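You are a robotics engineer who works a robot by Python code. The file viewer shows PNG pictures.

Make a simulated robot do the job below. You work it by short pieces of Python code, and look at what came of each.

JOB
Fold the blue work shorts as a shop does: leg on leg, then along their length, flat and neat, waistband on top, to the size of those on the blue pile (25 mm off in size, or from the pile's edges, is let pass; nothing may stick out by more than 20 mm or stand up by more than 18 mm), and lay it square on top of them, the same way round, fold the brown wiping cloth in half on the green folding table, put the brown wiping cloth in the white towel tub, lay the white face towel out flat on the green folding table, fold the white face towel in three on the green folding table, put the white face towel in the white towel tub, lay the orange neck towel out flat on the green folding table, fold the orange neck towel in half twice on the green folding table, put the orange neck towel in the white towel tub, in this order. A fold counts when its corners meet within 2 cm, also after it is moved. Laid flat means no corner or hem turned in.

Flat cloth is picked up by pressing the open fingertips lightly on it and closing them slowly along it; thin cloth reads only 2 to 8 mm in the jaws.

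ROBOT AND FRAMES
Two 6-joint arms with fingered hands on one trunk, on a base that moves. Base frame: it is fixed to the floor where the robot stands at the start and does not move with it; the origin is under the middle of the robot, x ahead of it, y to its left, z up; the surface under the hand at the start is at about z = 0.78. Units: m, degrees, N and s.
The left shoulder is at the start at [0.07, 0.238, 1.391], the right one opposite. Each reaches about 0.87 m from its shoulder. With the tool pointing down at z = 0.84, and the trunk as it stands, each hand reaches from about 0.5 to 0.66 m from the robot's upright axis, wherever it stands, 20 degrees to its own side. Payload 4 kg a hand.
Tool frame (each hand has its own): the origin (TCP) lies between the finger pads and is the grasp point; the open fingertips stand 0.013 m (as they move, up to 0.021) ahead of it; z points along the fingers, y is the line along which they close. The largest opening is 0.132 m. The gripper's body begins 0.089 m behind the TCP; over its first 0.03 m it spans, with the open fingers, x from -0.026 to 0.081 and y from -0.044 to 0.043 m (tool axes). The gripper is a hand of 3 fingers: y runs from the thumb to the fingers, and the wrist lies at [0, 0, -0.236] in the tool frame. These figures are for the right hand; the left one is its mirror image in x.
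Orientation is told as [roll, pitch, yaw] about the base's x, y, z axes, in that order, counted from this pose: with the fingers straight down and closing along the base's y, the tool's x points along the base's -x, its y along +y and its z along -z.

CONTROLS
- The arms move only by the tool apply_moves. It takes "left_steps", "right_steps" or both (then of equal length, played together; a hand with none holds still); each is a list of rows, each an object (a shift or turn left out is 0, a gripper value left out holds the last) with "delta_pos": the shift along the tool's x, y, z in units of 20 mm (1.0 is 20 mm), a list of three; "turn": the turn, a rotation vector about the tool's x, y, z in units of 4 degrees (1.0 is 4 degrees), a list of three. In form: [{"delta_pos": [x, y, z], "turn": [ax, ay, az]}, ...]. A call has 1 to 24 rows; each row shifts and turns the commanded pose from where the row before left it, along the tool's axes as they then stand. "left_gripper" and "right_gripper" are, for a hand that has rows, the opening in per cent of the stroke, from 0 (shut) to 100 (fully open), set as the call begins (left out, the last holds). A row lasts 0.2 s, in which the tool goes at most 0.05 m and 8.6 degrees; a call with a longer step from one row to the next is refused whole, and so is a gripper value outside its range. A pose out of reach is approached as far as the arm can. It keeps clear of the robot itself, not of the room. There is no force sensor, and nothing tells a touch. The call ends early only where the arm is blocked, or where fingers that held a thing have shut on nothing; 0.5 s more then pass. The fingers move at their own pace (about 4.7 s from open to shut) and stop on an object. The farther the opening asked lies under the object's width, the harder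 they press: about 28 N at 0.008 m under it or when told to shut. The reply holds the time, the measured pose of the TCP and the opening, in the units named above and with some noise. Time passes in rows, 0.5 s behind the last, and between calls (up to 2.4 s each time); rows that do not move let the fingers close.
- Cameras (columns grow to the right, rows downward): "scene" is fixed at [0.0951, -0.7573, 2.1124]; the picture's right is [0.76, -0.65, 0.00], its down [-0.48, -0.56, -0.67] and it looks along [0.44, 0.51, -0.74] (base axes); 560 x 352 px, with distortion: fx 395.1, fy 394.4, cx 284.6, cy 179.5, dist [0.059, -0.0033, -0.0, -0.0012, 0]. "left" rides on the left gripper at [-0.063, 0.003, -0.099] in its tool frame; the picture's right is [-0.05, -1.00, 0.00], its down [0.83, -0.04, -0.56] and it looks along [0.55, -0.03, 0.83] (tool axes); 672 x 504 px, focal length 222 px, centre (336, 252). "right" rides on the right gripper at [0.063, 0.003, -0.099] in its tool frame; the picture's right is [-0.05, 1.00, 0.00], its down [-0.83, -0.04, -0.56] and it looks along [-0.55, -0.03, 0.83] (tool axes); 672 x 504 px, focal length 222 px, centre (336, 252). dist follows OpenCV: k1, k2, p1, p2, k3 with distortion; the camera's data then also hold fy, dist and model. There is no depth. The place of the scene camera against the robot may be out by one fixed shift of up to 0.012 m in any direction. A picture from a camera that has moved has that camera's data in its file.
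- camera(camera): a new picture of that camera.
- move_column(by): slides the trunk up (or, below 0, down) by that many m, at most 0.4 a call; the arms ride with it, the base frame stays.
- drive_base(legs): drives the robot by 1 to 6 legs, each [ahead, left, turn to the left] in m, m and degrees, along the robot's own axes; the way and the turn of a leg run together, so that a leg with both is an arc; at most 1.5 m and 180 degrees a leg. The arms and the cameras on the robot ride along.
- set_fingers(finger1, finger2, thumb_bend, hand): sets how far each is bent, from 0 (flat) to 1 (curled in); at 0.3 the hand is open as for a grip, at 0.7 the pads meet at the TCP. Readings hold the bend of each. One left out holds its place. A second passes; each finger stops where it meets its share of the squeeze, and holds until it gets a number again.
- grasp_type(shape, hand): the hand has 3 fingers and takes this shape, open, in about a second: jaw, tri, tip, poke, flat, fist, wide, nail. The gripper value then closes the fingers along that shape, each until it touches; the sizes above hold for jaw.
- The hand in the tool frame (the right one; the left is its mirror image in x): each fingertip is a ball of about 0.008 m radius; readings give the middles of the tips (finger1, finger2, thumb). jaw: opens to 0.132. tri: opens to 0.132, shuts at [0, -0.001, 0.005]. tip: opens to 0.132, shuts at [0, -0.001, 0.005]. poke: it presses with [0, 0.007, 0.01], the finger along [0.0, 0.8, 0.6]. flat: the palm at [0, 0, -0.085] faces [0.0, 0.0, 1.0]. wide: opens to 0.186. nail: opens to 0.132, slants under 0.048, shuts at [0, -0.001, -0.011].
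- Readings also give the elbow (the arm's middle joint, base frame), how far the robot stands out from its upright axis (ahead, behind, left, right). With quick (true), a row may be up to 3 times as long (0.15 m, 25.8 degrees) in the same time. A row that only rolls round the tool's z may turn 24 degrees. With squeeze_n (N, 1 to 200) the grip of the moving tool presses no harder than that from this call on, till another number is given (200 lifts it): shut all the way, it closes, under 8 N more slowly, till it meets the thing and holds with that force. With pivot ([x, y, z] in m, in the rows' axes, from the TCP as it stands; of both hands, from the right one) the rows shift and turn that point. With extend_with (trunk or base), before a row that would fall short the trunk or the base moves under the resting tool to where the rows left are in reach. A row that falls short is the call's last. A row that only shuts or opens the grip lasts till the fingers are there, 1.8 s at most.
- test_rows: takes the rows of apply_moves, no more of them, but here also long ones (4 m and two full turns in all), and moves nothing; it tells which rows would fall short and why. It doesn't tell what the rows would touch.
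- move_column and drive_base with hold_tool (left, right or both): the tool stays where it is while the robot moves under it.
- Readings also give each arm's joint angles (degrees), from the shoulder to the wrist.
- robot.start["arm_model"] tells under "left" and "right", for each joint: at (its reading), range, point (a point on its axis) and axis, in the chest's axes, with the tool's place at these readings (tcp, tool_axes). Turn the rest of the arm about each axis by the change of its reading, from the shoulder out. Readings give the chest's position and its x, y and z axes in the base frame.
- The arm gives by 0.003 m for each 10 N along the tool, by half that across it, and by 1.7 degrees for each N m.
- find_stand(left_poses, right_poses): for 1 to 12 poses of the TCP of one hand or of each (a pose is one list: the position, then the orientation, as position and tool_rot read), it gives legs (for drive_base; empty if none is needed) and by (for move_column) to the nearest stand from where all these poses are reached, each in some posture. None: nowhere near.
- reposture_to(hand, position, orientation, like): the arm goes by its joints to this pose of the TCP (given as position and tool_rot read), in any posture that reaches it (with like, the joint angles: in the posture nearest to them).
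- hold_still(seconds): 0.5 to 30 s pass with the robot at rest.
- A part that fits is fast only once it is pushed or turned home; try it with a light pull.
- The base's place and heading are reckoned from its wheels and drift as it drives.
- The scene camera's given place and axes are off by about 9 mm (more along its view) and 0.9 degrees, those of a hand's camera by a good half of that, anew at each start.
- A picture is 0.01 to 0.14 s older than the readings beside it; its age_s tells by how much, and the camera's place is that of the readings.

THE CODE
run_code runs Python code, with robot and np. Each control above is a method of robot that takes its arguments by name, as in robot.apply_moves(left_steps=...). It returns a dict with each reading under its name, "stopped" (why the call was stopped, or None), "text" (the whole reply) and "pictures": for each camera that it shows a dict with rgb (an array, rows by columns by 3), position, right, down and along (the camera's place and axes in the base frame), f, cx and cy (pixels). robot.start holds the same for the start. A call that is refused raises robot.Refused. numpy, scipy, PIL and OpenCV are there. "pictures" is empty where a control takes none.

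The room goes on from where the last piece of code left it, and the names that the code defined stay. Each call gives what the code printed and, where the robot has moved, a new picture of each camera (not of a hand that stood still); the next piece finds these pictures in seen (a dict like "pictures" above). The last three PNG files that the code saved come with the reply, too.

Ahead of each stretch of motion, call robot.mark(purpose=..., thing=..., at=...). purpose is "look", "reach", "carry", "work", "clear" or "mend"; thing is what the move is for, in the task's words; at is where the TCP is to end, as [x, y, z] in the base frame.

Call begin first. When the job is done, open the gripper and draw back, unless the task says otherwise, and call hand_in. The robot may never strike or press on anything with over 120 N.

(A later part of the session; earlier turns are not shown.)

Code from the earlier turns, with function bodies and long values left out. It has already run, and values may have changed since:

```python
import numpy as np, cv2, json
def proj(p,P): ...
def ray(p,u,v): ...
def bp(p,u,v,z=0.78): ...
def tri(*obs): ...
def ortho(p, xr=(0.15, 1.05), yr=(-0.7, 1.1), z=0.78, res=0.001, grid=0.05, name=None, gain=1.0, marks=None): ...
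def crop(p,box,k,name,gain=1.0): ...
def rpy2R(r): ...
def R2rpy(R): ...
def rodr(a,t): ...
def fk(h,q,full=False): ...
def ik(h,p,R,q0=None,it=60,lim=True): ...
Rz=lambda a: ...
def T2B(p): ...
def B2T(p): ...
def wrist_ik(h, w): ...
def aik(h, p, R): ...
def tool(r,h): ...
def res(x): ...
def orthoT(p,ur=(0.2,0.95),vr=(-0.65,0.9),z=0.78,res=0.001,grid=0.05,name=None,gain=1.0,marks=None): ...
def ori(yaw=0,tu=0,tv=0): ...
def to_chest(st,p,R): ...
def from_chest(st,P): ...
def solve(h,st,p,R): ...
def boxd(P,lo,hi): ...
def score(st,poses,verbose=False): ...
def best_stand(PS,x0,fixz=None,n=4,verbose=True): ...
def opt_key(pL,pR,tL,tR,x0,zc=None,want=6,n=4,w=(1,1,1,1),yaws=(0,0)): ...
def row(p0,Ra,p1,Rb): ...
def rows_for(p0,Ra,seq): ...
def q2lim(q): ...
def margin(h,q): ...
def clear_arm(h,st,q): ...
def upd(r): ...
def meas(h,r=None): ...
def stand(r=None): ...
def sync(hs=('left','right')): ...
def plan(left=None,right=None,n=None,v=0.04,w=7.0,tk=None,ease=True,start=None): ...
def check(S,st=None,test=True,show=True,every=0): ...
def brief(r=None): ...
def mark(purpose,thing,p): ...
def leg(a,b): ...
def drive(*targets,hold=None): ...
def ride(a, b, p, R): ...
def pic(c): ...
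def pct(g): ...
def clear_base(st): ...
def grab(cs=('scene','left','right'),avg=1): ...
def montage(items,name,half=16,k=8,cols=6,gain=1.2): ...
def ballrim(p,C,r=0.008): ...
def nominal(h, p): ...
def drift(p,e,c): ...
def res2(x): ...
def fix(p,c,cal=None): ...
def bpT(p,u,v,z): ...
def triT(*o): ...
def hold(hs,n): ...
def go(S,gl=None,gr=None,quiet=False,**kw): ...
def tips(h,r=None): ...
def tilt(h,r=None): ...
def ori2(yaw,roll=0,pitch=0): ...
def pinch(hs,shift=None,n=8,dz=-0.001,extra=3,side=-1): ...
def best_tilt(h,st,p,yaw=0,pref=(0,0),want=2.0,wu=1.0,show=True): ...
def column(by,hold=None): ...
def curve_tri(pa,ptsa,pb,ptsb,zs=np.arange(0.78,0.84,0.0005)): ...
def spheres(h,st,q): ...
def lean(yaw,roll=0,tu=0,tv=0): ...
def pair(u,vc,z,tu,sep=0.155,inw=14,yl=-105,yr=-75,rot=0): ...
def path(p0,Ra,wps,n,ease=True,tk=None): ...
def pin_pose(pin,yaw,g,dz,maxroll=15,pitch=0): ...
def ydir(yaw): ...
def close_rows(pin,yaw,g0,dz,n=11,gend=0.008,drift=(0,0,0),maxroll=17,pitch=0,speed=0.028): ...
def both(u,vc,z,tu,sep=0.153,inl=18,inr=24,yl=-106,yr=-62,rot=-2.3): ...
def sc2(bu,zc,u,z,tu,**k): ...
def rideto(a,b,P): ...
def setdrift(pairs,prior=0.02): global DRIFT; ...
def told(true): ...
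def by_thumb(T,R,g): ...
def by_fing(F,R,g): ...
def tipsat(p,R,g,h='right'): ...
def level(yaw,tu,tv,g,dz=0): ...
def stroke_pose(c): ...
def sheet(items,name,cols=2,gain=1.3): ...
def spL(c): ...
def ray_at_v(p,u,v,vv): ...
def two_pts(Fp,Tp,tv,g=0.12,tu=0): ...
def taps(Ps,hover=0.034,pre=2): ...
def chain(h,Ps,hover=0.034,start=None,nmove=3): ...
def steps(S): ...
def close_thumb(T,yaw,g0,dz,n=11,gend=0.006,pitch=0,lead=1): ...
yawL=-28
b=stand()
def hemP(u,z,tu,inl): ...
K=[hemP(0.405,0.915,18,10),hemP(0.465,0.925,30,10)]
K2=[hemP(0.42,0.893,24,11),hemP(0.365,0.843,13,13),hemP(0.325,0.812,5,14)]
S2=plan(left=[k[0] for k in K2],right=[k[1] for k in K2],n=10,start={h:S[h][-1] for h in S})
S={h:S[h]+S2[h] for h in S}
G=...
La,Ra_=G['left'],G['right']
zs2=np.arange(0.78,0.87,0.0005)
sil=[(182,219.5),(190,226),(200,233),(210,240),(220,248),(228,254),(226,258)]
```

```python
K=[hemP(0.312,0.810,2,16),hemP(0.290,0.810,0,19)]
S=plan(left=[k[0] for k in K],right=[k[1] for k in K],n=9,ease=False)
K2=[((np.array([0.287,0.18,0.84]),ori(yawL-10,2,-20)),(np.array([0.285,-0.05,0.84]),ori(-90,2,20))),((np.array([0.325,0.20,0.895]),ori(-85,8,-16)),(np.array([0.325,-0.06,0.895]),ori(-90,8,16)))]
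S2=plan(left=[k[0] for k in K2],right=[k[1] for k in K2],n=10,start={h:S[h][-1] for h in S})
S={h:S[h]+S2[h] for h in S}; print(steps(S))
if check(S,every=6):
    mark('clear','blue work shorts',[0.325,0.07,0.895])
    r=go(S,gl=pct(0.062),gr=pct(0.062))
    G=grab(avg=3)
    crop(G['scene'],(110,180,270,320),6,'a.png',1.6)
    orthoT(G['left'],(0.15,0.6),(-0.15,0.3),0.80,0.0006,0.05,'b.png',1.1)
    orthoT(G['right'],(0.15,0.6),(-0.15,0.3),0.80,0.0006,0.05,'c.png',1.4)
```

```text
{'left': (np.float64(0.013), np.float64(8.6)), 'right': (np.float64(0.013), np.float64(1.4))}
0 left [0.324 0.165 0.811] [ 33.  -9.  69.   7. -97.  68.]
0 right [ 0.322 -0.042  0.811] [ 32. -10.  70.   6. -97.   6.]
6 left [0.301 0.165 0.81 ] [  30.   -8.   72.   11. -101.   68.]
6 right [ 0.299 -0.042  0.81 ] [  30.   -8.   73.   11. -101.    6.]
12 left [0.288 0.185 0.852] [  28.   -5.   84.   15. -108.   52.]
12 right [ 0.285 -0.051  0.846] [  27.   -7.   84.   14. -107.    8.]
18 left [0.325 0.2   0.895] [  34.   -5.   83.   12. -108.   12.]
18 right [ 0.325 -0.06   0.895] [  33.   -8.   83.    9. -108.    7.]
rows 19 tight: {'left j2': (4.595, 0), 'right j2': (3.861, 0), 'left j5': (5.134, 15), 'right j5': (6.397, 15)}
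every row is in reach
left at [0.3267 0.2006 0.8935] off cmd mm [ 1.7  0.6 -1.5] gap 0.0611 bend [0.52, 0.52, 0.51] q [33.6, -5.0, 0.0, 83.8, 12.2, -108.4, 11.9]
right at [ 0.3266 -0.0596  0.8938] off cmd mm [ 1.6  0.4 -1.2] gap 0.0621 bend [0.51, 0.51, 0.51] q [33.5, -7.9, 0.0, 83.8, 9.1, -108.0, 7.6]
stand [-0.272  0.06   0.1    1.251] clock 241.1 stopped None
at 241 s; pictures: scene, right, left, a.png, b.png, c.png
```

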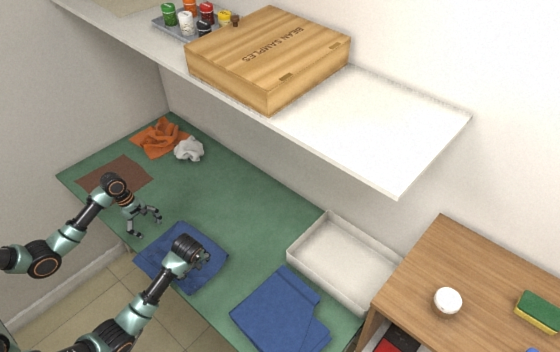

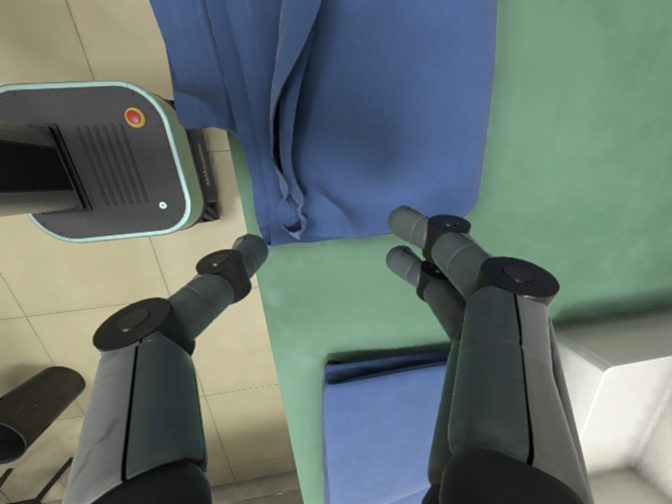

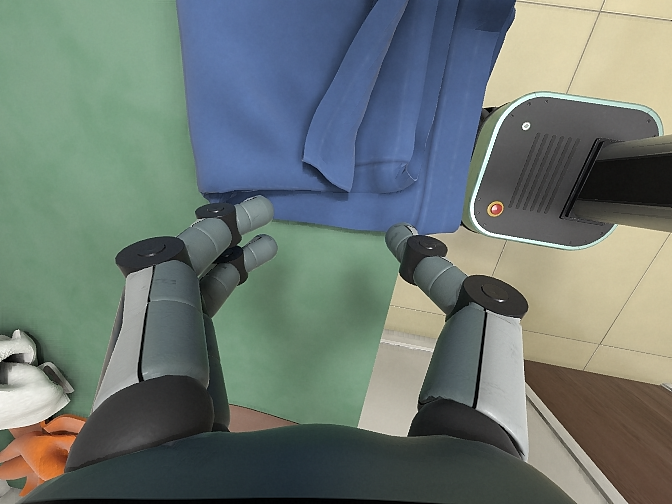

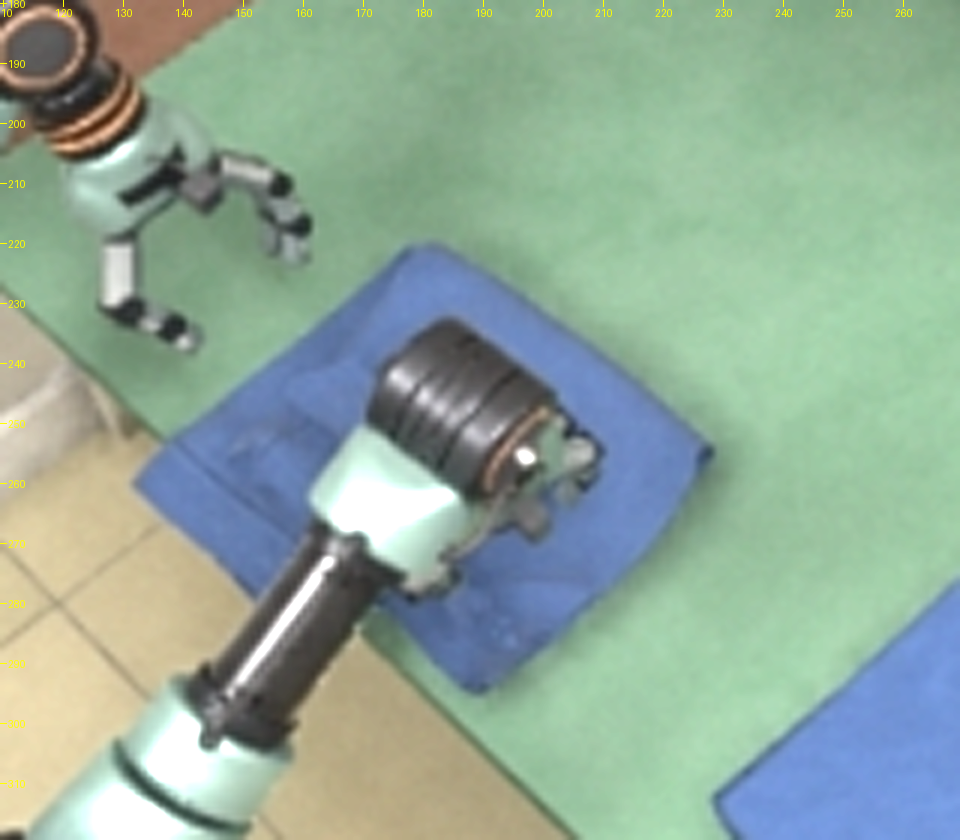

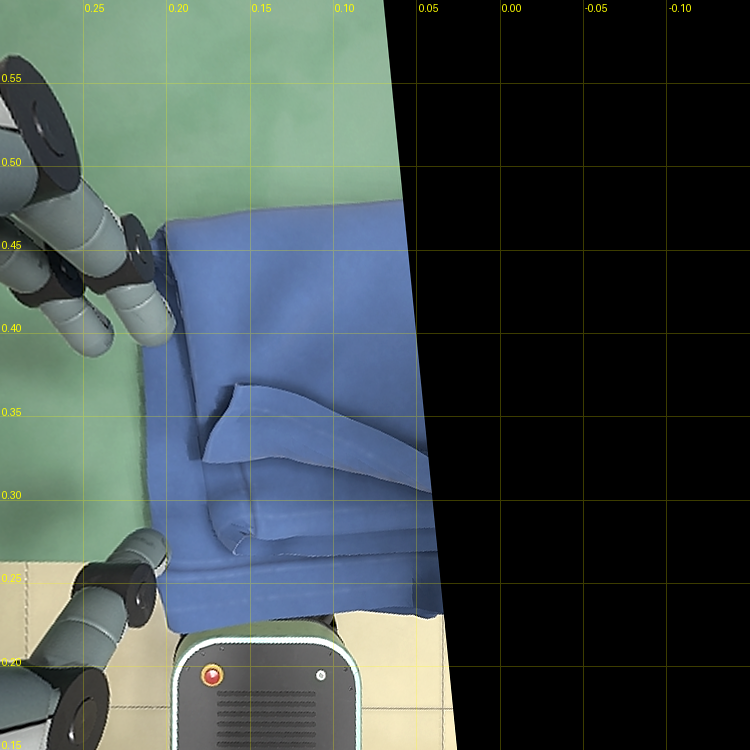

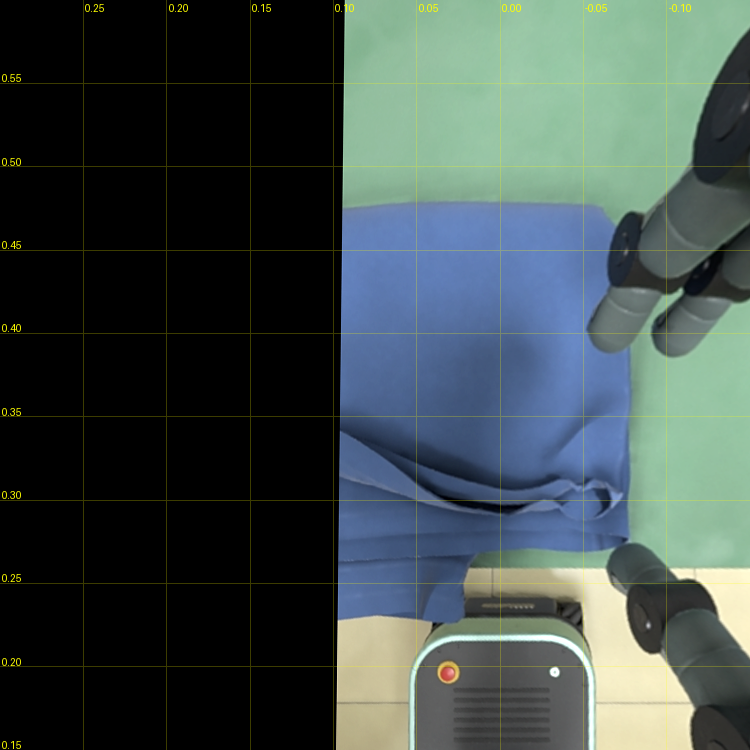

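```python
Lb,Rb_=G['left'],G['right']
crop(Lb,(180,0,520,250),3.6,'a.png',1.2); crop(Rb_,(160,0,520,260),3.4,'b.png',1.6); crop(G['scene'],(135,220,185,270),16,'c.png',1.8)
print(triT((Lb,303,160),(G['scene'],157,243)))
print(triT((Lb,350,192),(G['scene'],153,248)))
print(curve_tri(Lb,[(325,100),(350,55),(378,3)],Rb_,[(322,0),(312,40),(300,80),(293,130),(291,170)],zs2))
print(curve_tri(Lb,[(356,150),(365,115),(385,55),(408,3)],Rb_,[(283,0),(278,60),(273,110)],zs2))
print(tips('left'),tips('right'))
```

```text
(array([0.3376, 0.1615, 0.8435]), array([0.0199, 0.0199]))
(array([0.3138, 0.1819, 0.7967]), array([0.0095, 0.0095]))
[[ 0.3584  0.1059  0.7845 18.4311]
 [ 0.339   0.0839  0.813   0.0599]
 [ 0.325   0.0533  0.8135  0.1052]]
[[ 0.3243  0.1412  0.78   59.6373]
 [ 0.3215  0.1116  0.78    9.7379]
 [ 0.314   0.0818  0.8145  0.0894]
 [ 0.3049  0.0498  0.811   0.0757]]
[[0.366  0.1914 0.8954]
 [0.3643 0.2148 0.8897]
 [0.2881 0.195  0.8855]] [[ 0.3662 -0.0477  0.8958]
 [ 0.3662 -0.0707  0.8902]
 [ 0.2864 -0.0577  0.8843]]
at 241 s; pictures: a.png, b.png, c.png
```

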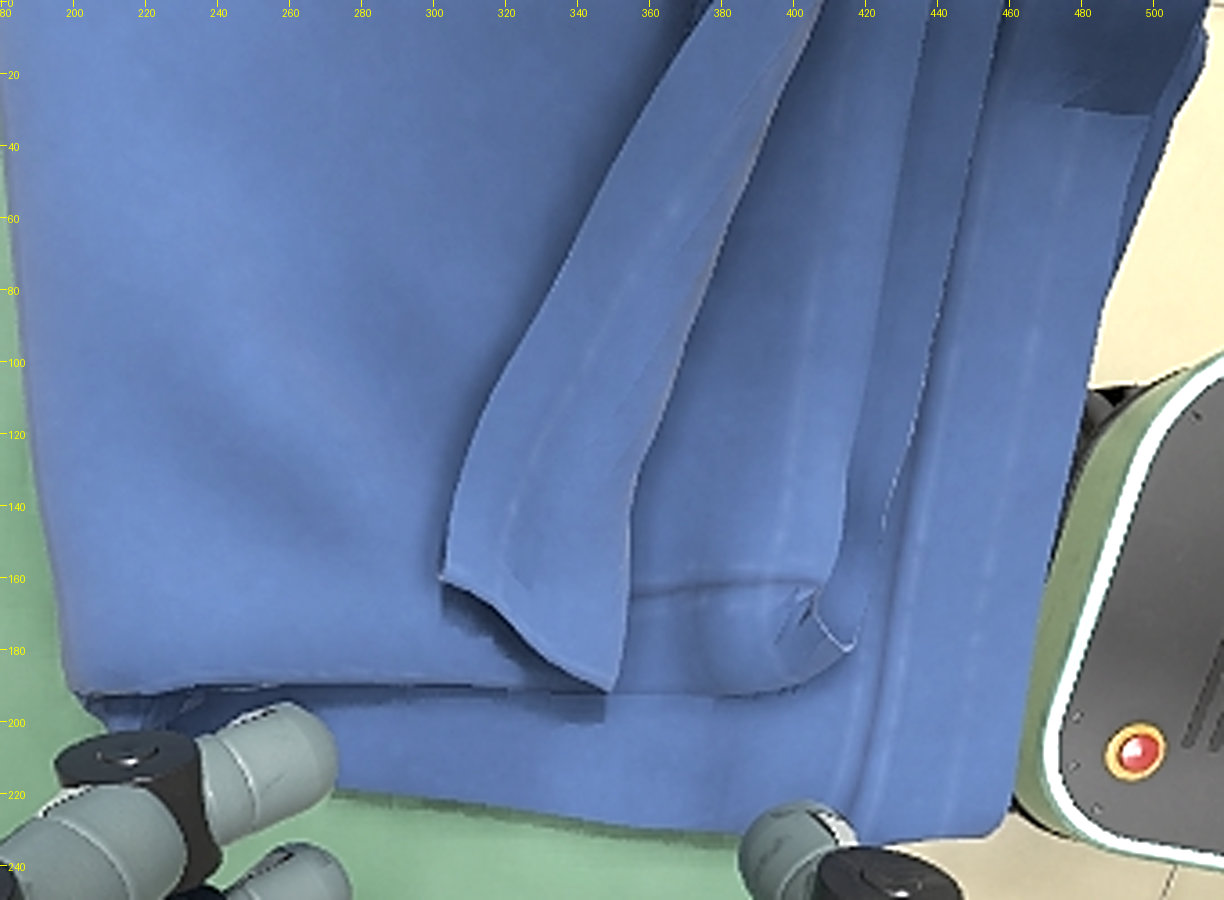

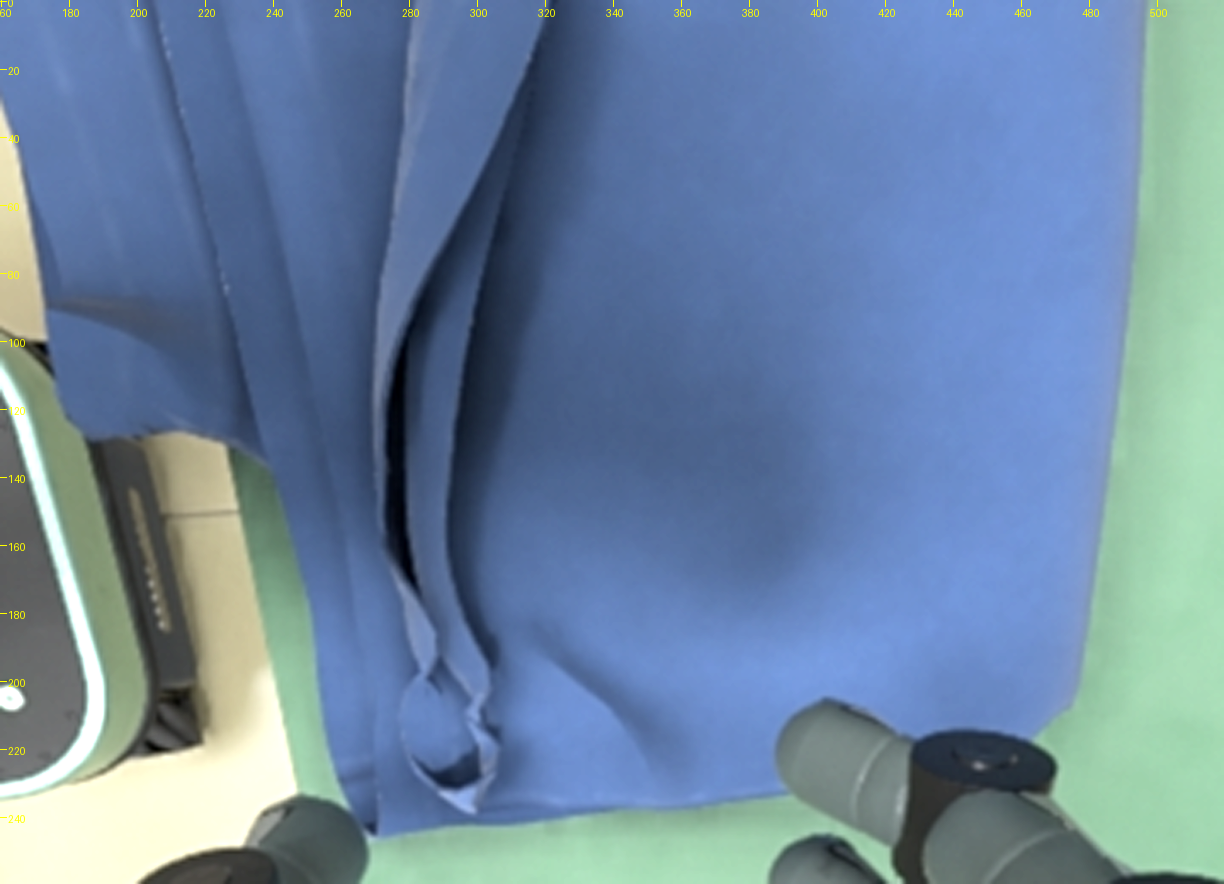

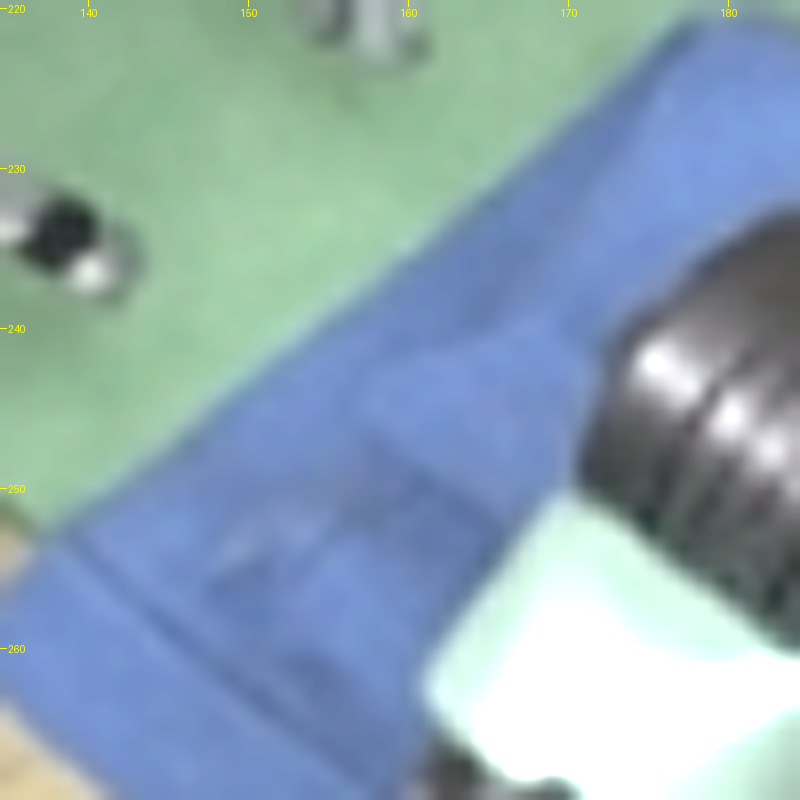

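```python
gq=0.062
def by_low(F,R,g):
    t=tipsat(np.zeros(3),R,g); lo=t[:2][t[:2,2].argmin()]; return np.asarray(F,float)-lo,R
def sweepR(tv): return level(-90,0,tv,gq,dz=-0.010)
WL=[by_low([0.392,0.150,0.83],sweepR(-20),gq),by_low([0.388,0.145,0.8045],sweepR(-20),gq)]
WR=[by_low([0.36,-0.035,0.83],sweepR(20),gq),by_low([0.352,-0.030,0.7985],sweepR(20),gq)]
S=plan(left=WL,right=WR,n=7)
n=11; 
for i in range(n):
    f=(i+1)/n; f2=f
    S['left'].append(by_low([0.388-0.118*f2,0.145,np.interp(f,[0,0.45,0.65,1],[0.8045,0.8035,0.801,0.801])],sweepR(-20-9*f),gq))
    S['right'].append(by_low([0.352-0.087*f2,-0.030,np.interp(f,[0,0.4,0.6,1],[0.7985,0.798,0.7955,0.7955])],sweepR(20+9*f),gq))
last={h:S[h][-1] for h in S}
S2=plan(left=[(last['left'][0]+[0,0.005,0.03],last['left'][1]),(np.array([0.31,0.19,0.885]),ori(-90,6,-18))],right=[(last['right'][0]+[0,-0.005,0.03],last['right'][1]),(np.array([0.31,-0.05,0.885]),ori(-90,6,18))],n=6,start=last)
S={h:S[h]+S2[h] for h in S}; print(steps(S))
if check(S,every=6):
    mark('mend','blue work shorts',[0.235,0.06,0.81])
    r=go(S)
    G=grab(avg=3)
    crop(G['left'],(180,0,540,280),3.4,'a.png',1.2); crop(G['right'],(160,0,520,280),3.4,'b.png',1.6)
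```

```text
{'left': (np.float64(0.029), np.float64(3.8)), 'right': (np.float64(0.029), np.float64(3.8))}
0 left [0.331 0.191 0.894] [  35.   -6.   80.   12. -108.   12.]
0 right [ 0.325 -0.055  0.892] [  34.   -8.   81.   10. -108.    8.]
6 left [0.35  0.136 0.816] [ 48.  -8.  43.  15. -93.   6.]
6 right [ 0.314 -0.021  0.81 ] [ 38.  -9.  60.  14. -99.   7.]
12 left [0.285 0.137 0.814] [  31.   -8.   71.   19. -103.    7.]
12 right [ 0.266 -0.022  0.808] [  26.   -8.   76.   19. -104.    7.]
18 left [0.232 0.14  0.832] [  20.   -7.   89.   24. -109.   10.]
18 right [ 0.227 -0.026  0.826] [  19.   -6.   89.   25. -109.   10.]
23 left [0.31  0.19  0.885] [  32.   -5.   84.   14. -109.    8.]
23 right [ 0.31  -0.05   0.885] [  32.   -8.   84.   11. -108.    8.]
rows 24 tight: {'left j2': (2.702, 17), 'left j5': (1.723, 20), 'right j2': (2.613, 20), 'right j5': (1.802, 20)}
every row is in reach
left at [0.3114 0.1912 0.8833] off cmd mm [ 1.4  1.2 -1.7] gap 0.0614 bend [0.52, 0.51, 0.51] q [31.5, -5.3, 0.0, 85.1, 13.9, -109.2, 7.7]
right at [ 0.3119 -0.0491  0.8841] off cmd mm [ 1.9  0.9 -0.9] gap 0.0621 bend [0.51, 0.51, 0.51] q [31.5, -8.2, 0.0, 84.8, 11.1, -108.8, 8.3]
stand [-0.272  0.06   0.1    1.251] clock 246.3 stopped None
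at 246 s; pictures: scene, right, left, a.png, b.png
```

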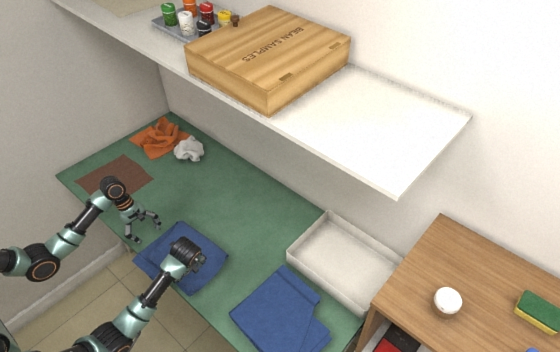

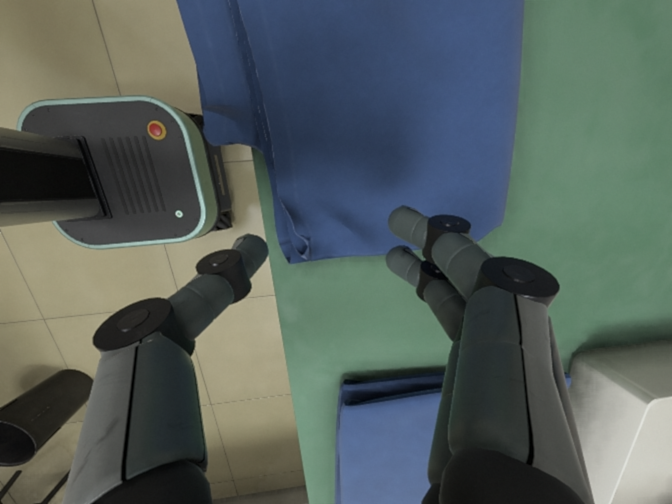

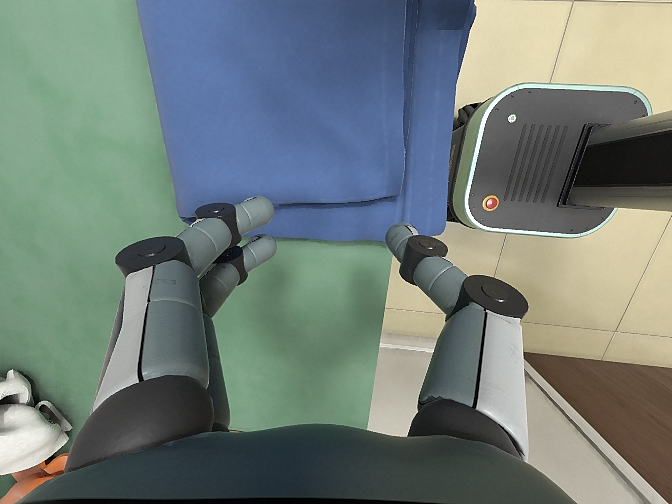

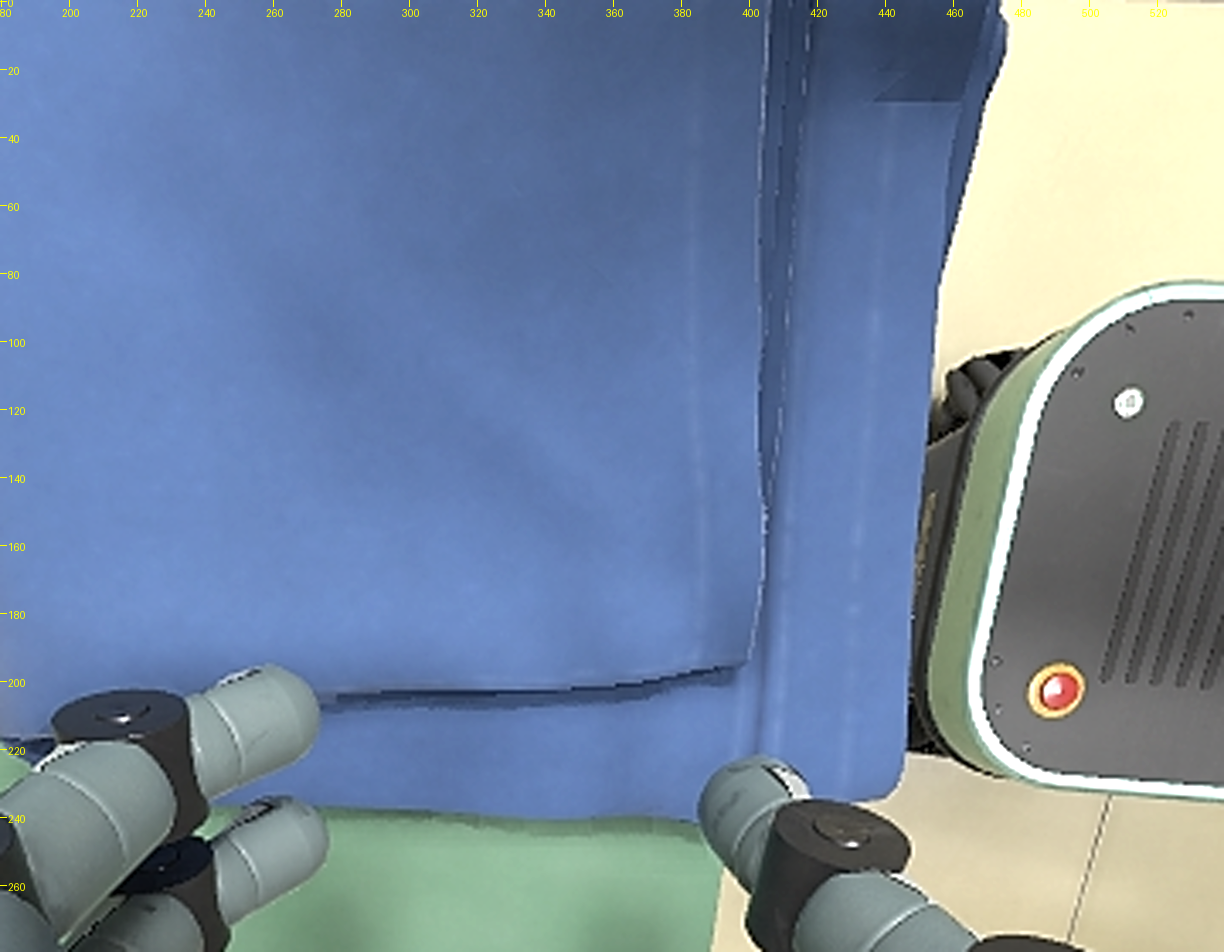

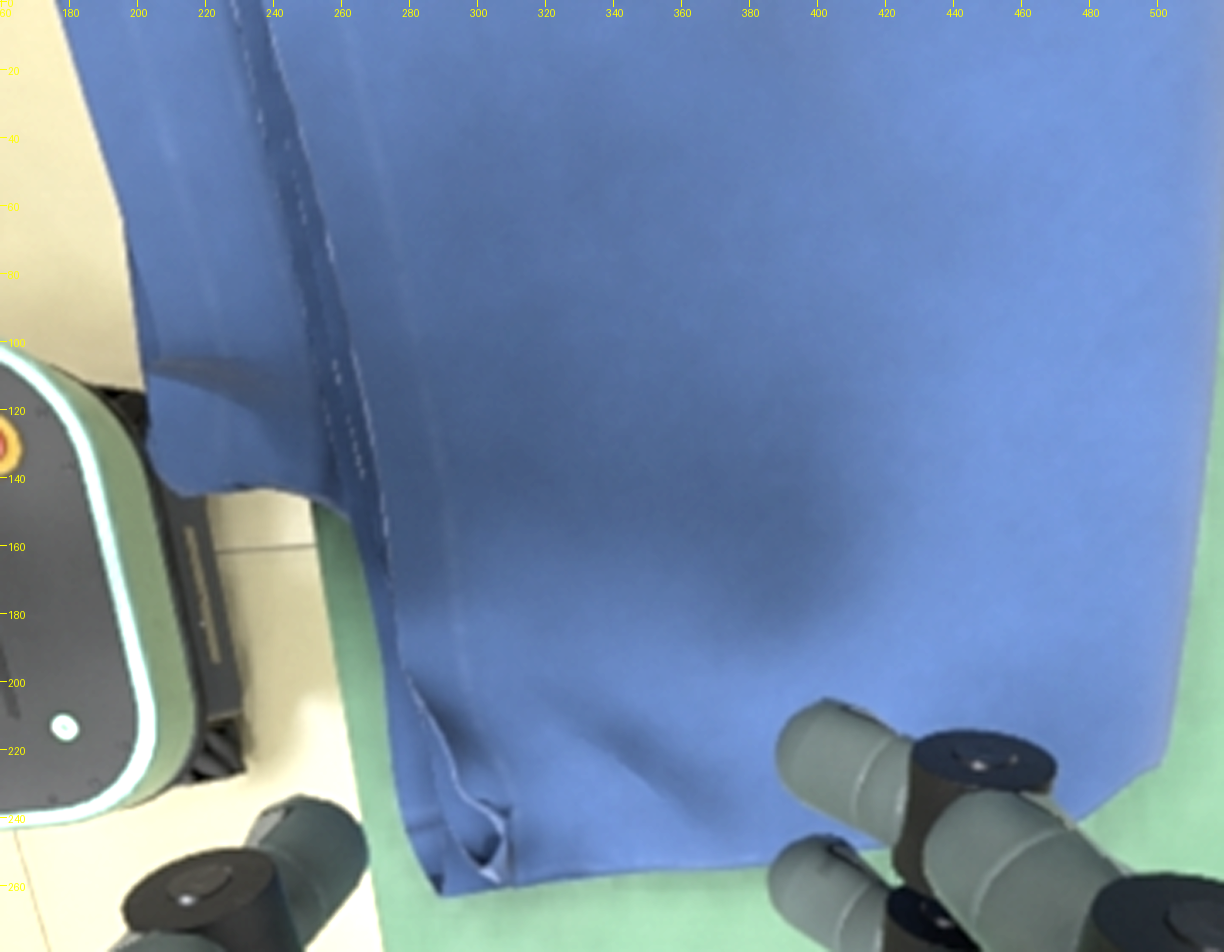

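```python
orthoT(G['scene'],(0.15,0.65),(-0.15,0.3),0.80,0.0006,0.05,'a.png',1.4)
def level2(yaw,tv,g,dz,maxroll=15,tu=0):
    def f(roll):
        t=tipsat(np.zeros(3),lean(yaw,roll,tu,tv),g); return t[:2,2].min()-t[2,2]-dz
    from scipy.optimize import brentq
    lo,hi=-maxroll,maxroll
    roll=lo if f(lo)>0 else hi if f(hi)<0 else brentq(f,lo,hi)
    return lean(yaw,roll,tu,tv)
def close_T(T,yaw,tv,g0,dz,n=11,gend=0.006,lead=1,maxroll=15):
    return [by_thumb(T,level2(yaw,tv,g,-dz,maxroll),g) for g in [max(gend,g0-0.0056*max(0,i+1-lead+0.5)) for i in range(n)]]
TLf=np.array([0.433,0.172,0.7985]); TRf=np.array([0.440,-0.035,0.7985]); gf=0.056
for bu in(-0.09,-0.11,-0.13,-0.15):
    for inl in(3,7):
        a=close_T(TLf,-90,-inl,gf,0.0095,gend=0.014); b=close_T(TRf,-90,inl,gf,0.0095,gend=0.014)
        s_=np.array([bu,0.067,0,1.251])
        print(bu,inl,[round(score(s_,{'left':a[i],'right':b[i]}),1) for i in(0,5,10)],round(score(s_,{'left':(a[0][0]+[0,0,0.05],ori(-90,0,-inl-4)),'right':(b[0][0]+[0,0,0.05],ori(-90,0,inl+4))}),1))
```

```text
-0.09 3 [np.float64(0.2), np.float64(0.8), np.float64(2.0)] -1.5
-0.09 7 [np.float64(1.6), np.float64(1.9), np.float64(3.0)] 0.7
-0.11 3 [np.float64(2.4), np.float64(3.0), np.float64(4.3)] 0.7
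-0.11 7 [np.float64(3.7), np.float64(4.0), np.float64(5.1)] 2.7
-0.13 3 [np.float64(4.8), np.float64(5.4), np.float64(6.2)] 2.8
-0.13 7 [np.float64(5.9), np.float64(6.2), np.float64(7.5)] 4.6
-0.15 3 [np.float64(4.5), np.float64(-44.0), np.float64(-45.1)] 4.9
-0.15 7 [np.float64(7.9), np.float64(5.9), np.float64(-44.3)] 6.5
at 246 s; pictures: a.png
```

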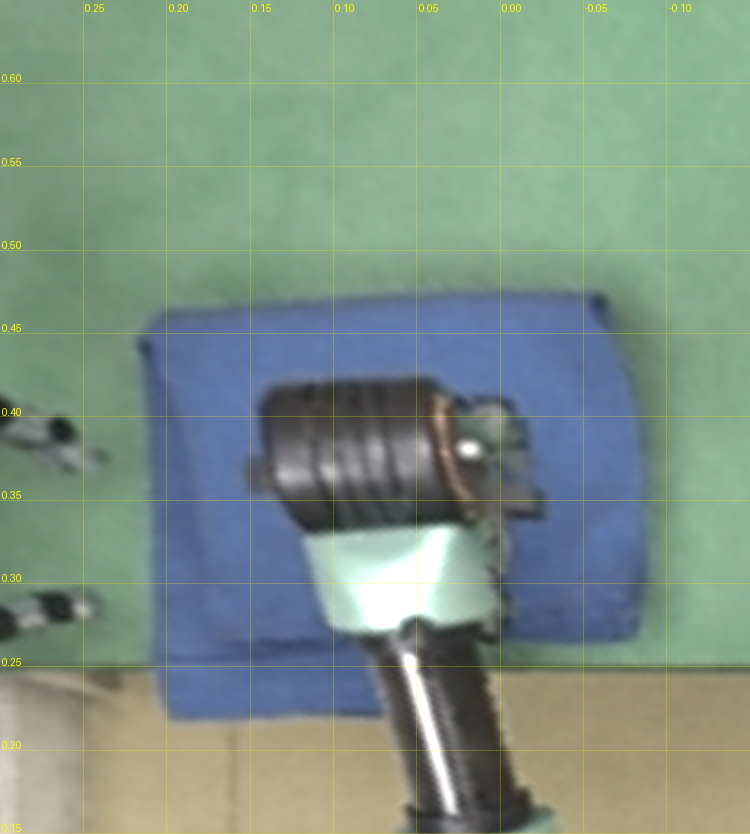

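```python
mark('reach','blue work shorts',[0.46,0.07,0.80])
drive([-0.122,0.067,0])
G=grab(avg=3)
crop(G['left'],(240,0,560,300),3.2,'a.png',1.2); crop(G['right'],(120,0,440,300),3.2,'b.png',1.6)
Lc,Rcc=G['left'],G['right']
```

```text
legs [[0.15, 0.007, -0.1]] took 2.0
left at [0.4545 0.1976 0.884 ] off cmd mm [0. 0. 0.] gap 0.0614 bend [0.52, 0.51, 0.51] q [31.6, -5.4, 0.0, 85.1, 13.8, -109.2, 7.7]
right at [ 0.4541 -0.0428  0.8843] off cmd mm [0. 0. 0.] gap 0.0621 bend [0.51, 0.51, 0.51] q [31.4, -8.2, 0.0, 84.9, 11.1, -108.8, 8.3]
stand [-0.13   0.066  0.     1.251] clock 248.3 stopped None
at 248 s; pictures: scene, right, left, a.png, b.png
```

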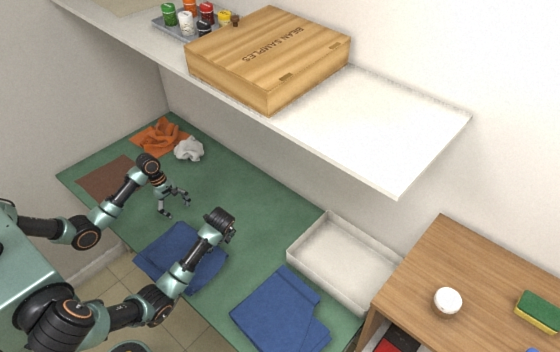

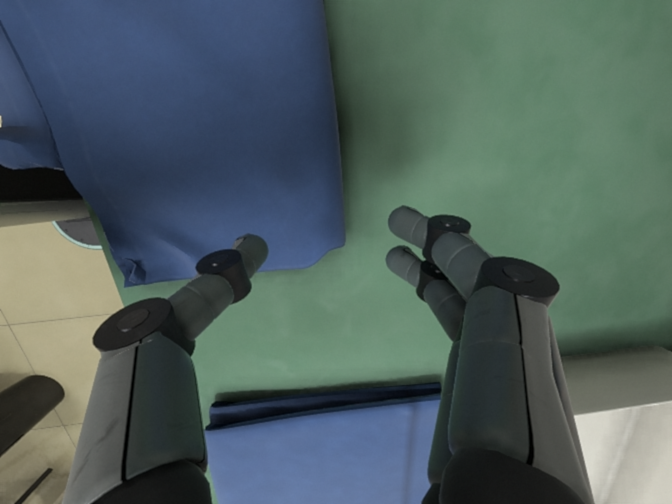

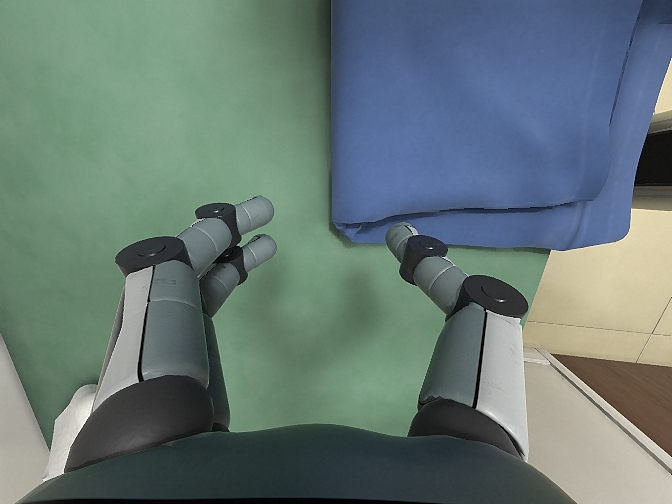

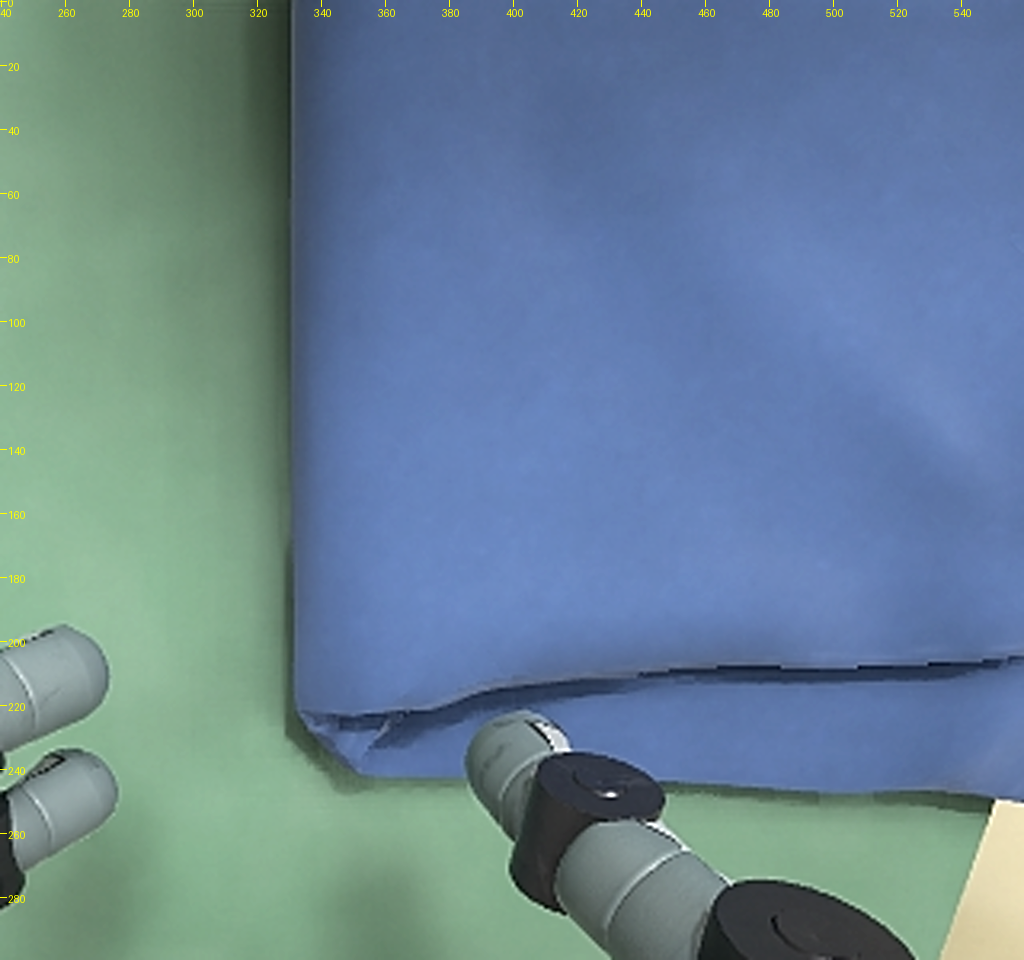

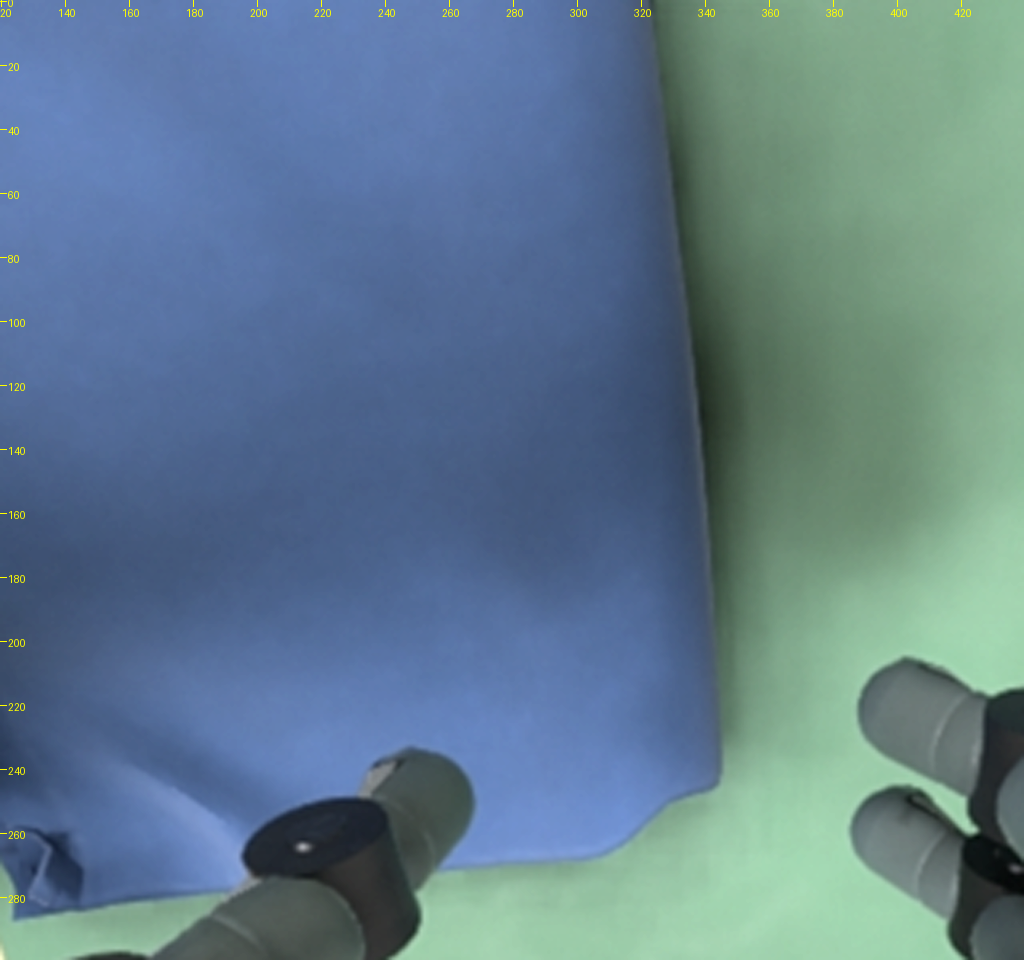

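```python
print([bpT(Lc,*uv,0.797).round(3).tolist() for uv in[(330,0),(330,100),(331,180),(333,222),(352,242),(400,243),(630,235)]])
print([bpT(Rcc,*uv,0.797).round(3).tolist() for uv in[(323,0),(333,100),(342,190),(344,243),(308,267),(125,286)]])
print('pile near-left',bpT(Rcc,210,428,0.808).round(3))
```

```text
[[0.474, 0.041, 0.797], [0.47, 0.104, 0.797], [0.465, 0.165, 0.797], [0.461, 0.202, 0.797], [0.442, 0.219, 0.797], [0.398, 0.217, 0.797], [0.21, 0.193, 0.797]]
[[0.466, 0.116, 0.797], [0.468, 0.055, 0.797], [0.471, -0.013, 0.797], [0.469, -0.06, 0.797], [0.434, -0.08, 0.797], [0.271, -0.081, 0.797]]
pile near-left [ 0.314 -0.243  0.808]
at 248 s; pictures: none, as the robot has not moved
```

```python
TLf=np.array([0.432,0.170,0.7980]); TRf=np.array([0.437,-0.035,0.7980]); gf=0.054; inl=4; dzf=0.0092
a=close_T(TLf,-90,-inl,gf,dzf,n=1,lead=3)[0]; b=close_T(TRf,-90,inl,gf,dzf,n=1,lead=3)[0]
S=plan(left=[(a[0]+[0,0.002,0.045],a[1]),(a[0]+[0,0,0.004],a[1])],right=[(b[0]+[0,-0.001,0.045],b[1]),(b[0]+[0,0,0.004],b[1])],n=8)
S['left']+=[a,a]; S['right']+=[b,b]; print(steps(S))
if check(S):
    r=go(S,gl=pct(gf),gr=pct(gf)); print(tips('left'),tips('right'))
    G=grab(('left','right'),avg=2)
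    crop(G['left'],(216,100,476,335),4,'a.png',1.3)
    crop(G['right'],(196,100,456,335),4,'b.png',1.6)
```

```text
{'left': (np.float64(0.017), np.float64(4.4)), 'right': (np.float64(0.017), np.float64(4.5))}
rows 10 tight: {'left j2': (4.226, 4), 'left j5': (5.442, 1), 'right j2': (4.163, 3), 'right j5': (6.278, 1), 'arms': (0.05, 9)}
every row is in reach
left at [0.4675 0.1697 0.7997] off cmd mm [-0.3 -0.3  1.5] gap 0.0541 bend [0.54, 0.54, 0.54] q [43.6, -12.6, 0.0, 49.5, -4.2, -98.9, 8.4]
right at [ 0.4726 -0.035   0.7994] off cmd mm [-0.1  0.   1.2] gap 0.0534 bend [0.54, 0.54, 0.54] q [44.8, -12.2, 0.0, 47.4, -3.5, -97.9, 8.9]
stand [-0.13   0.066  0.     1.251] clock 250.3 stopped None
[[0.5023 0.1569 0.7919]
 [0.5016 0.1812 0.7907]
 [0.4319 0.1704 0.7989]] [[ 0.5063 -0.0223  0.7917]
 [ 0.5071 -0.0464  0.7901]
 [ 0.4362 -0.0349  0.7991]]
at 250 s; pictures: scene, right, left, a.png, b.png
```

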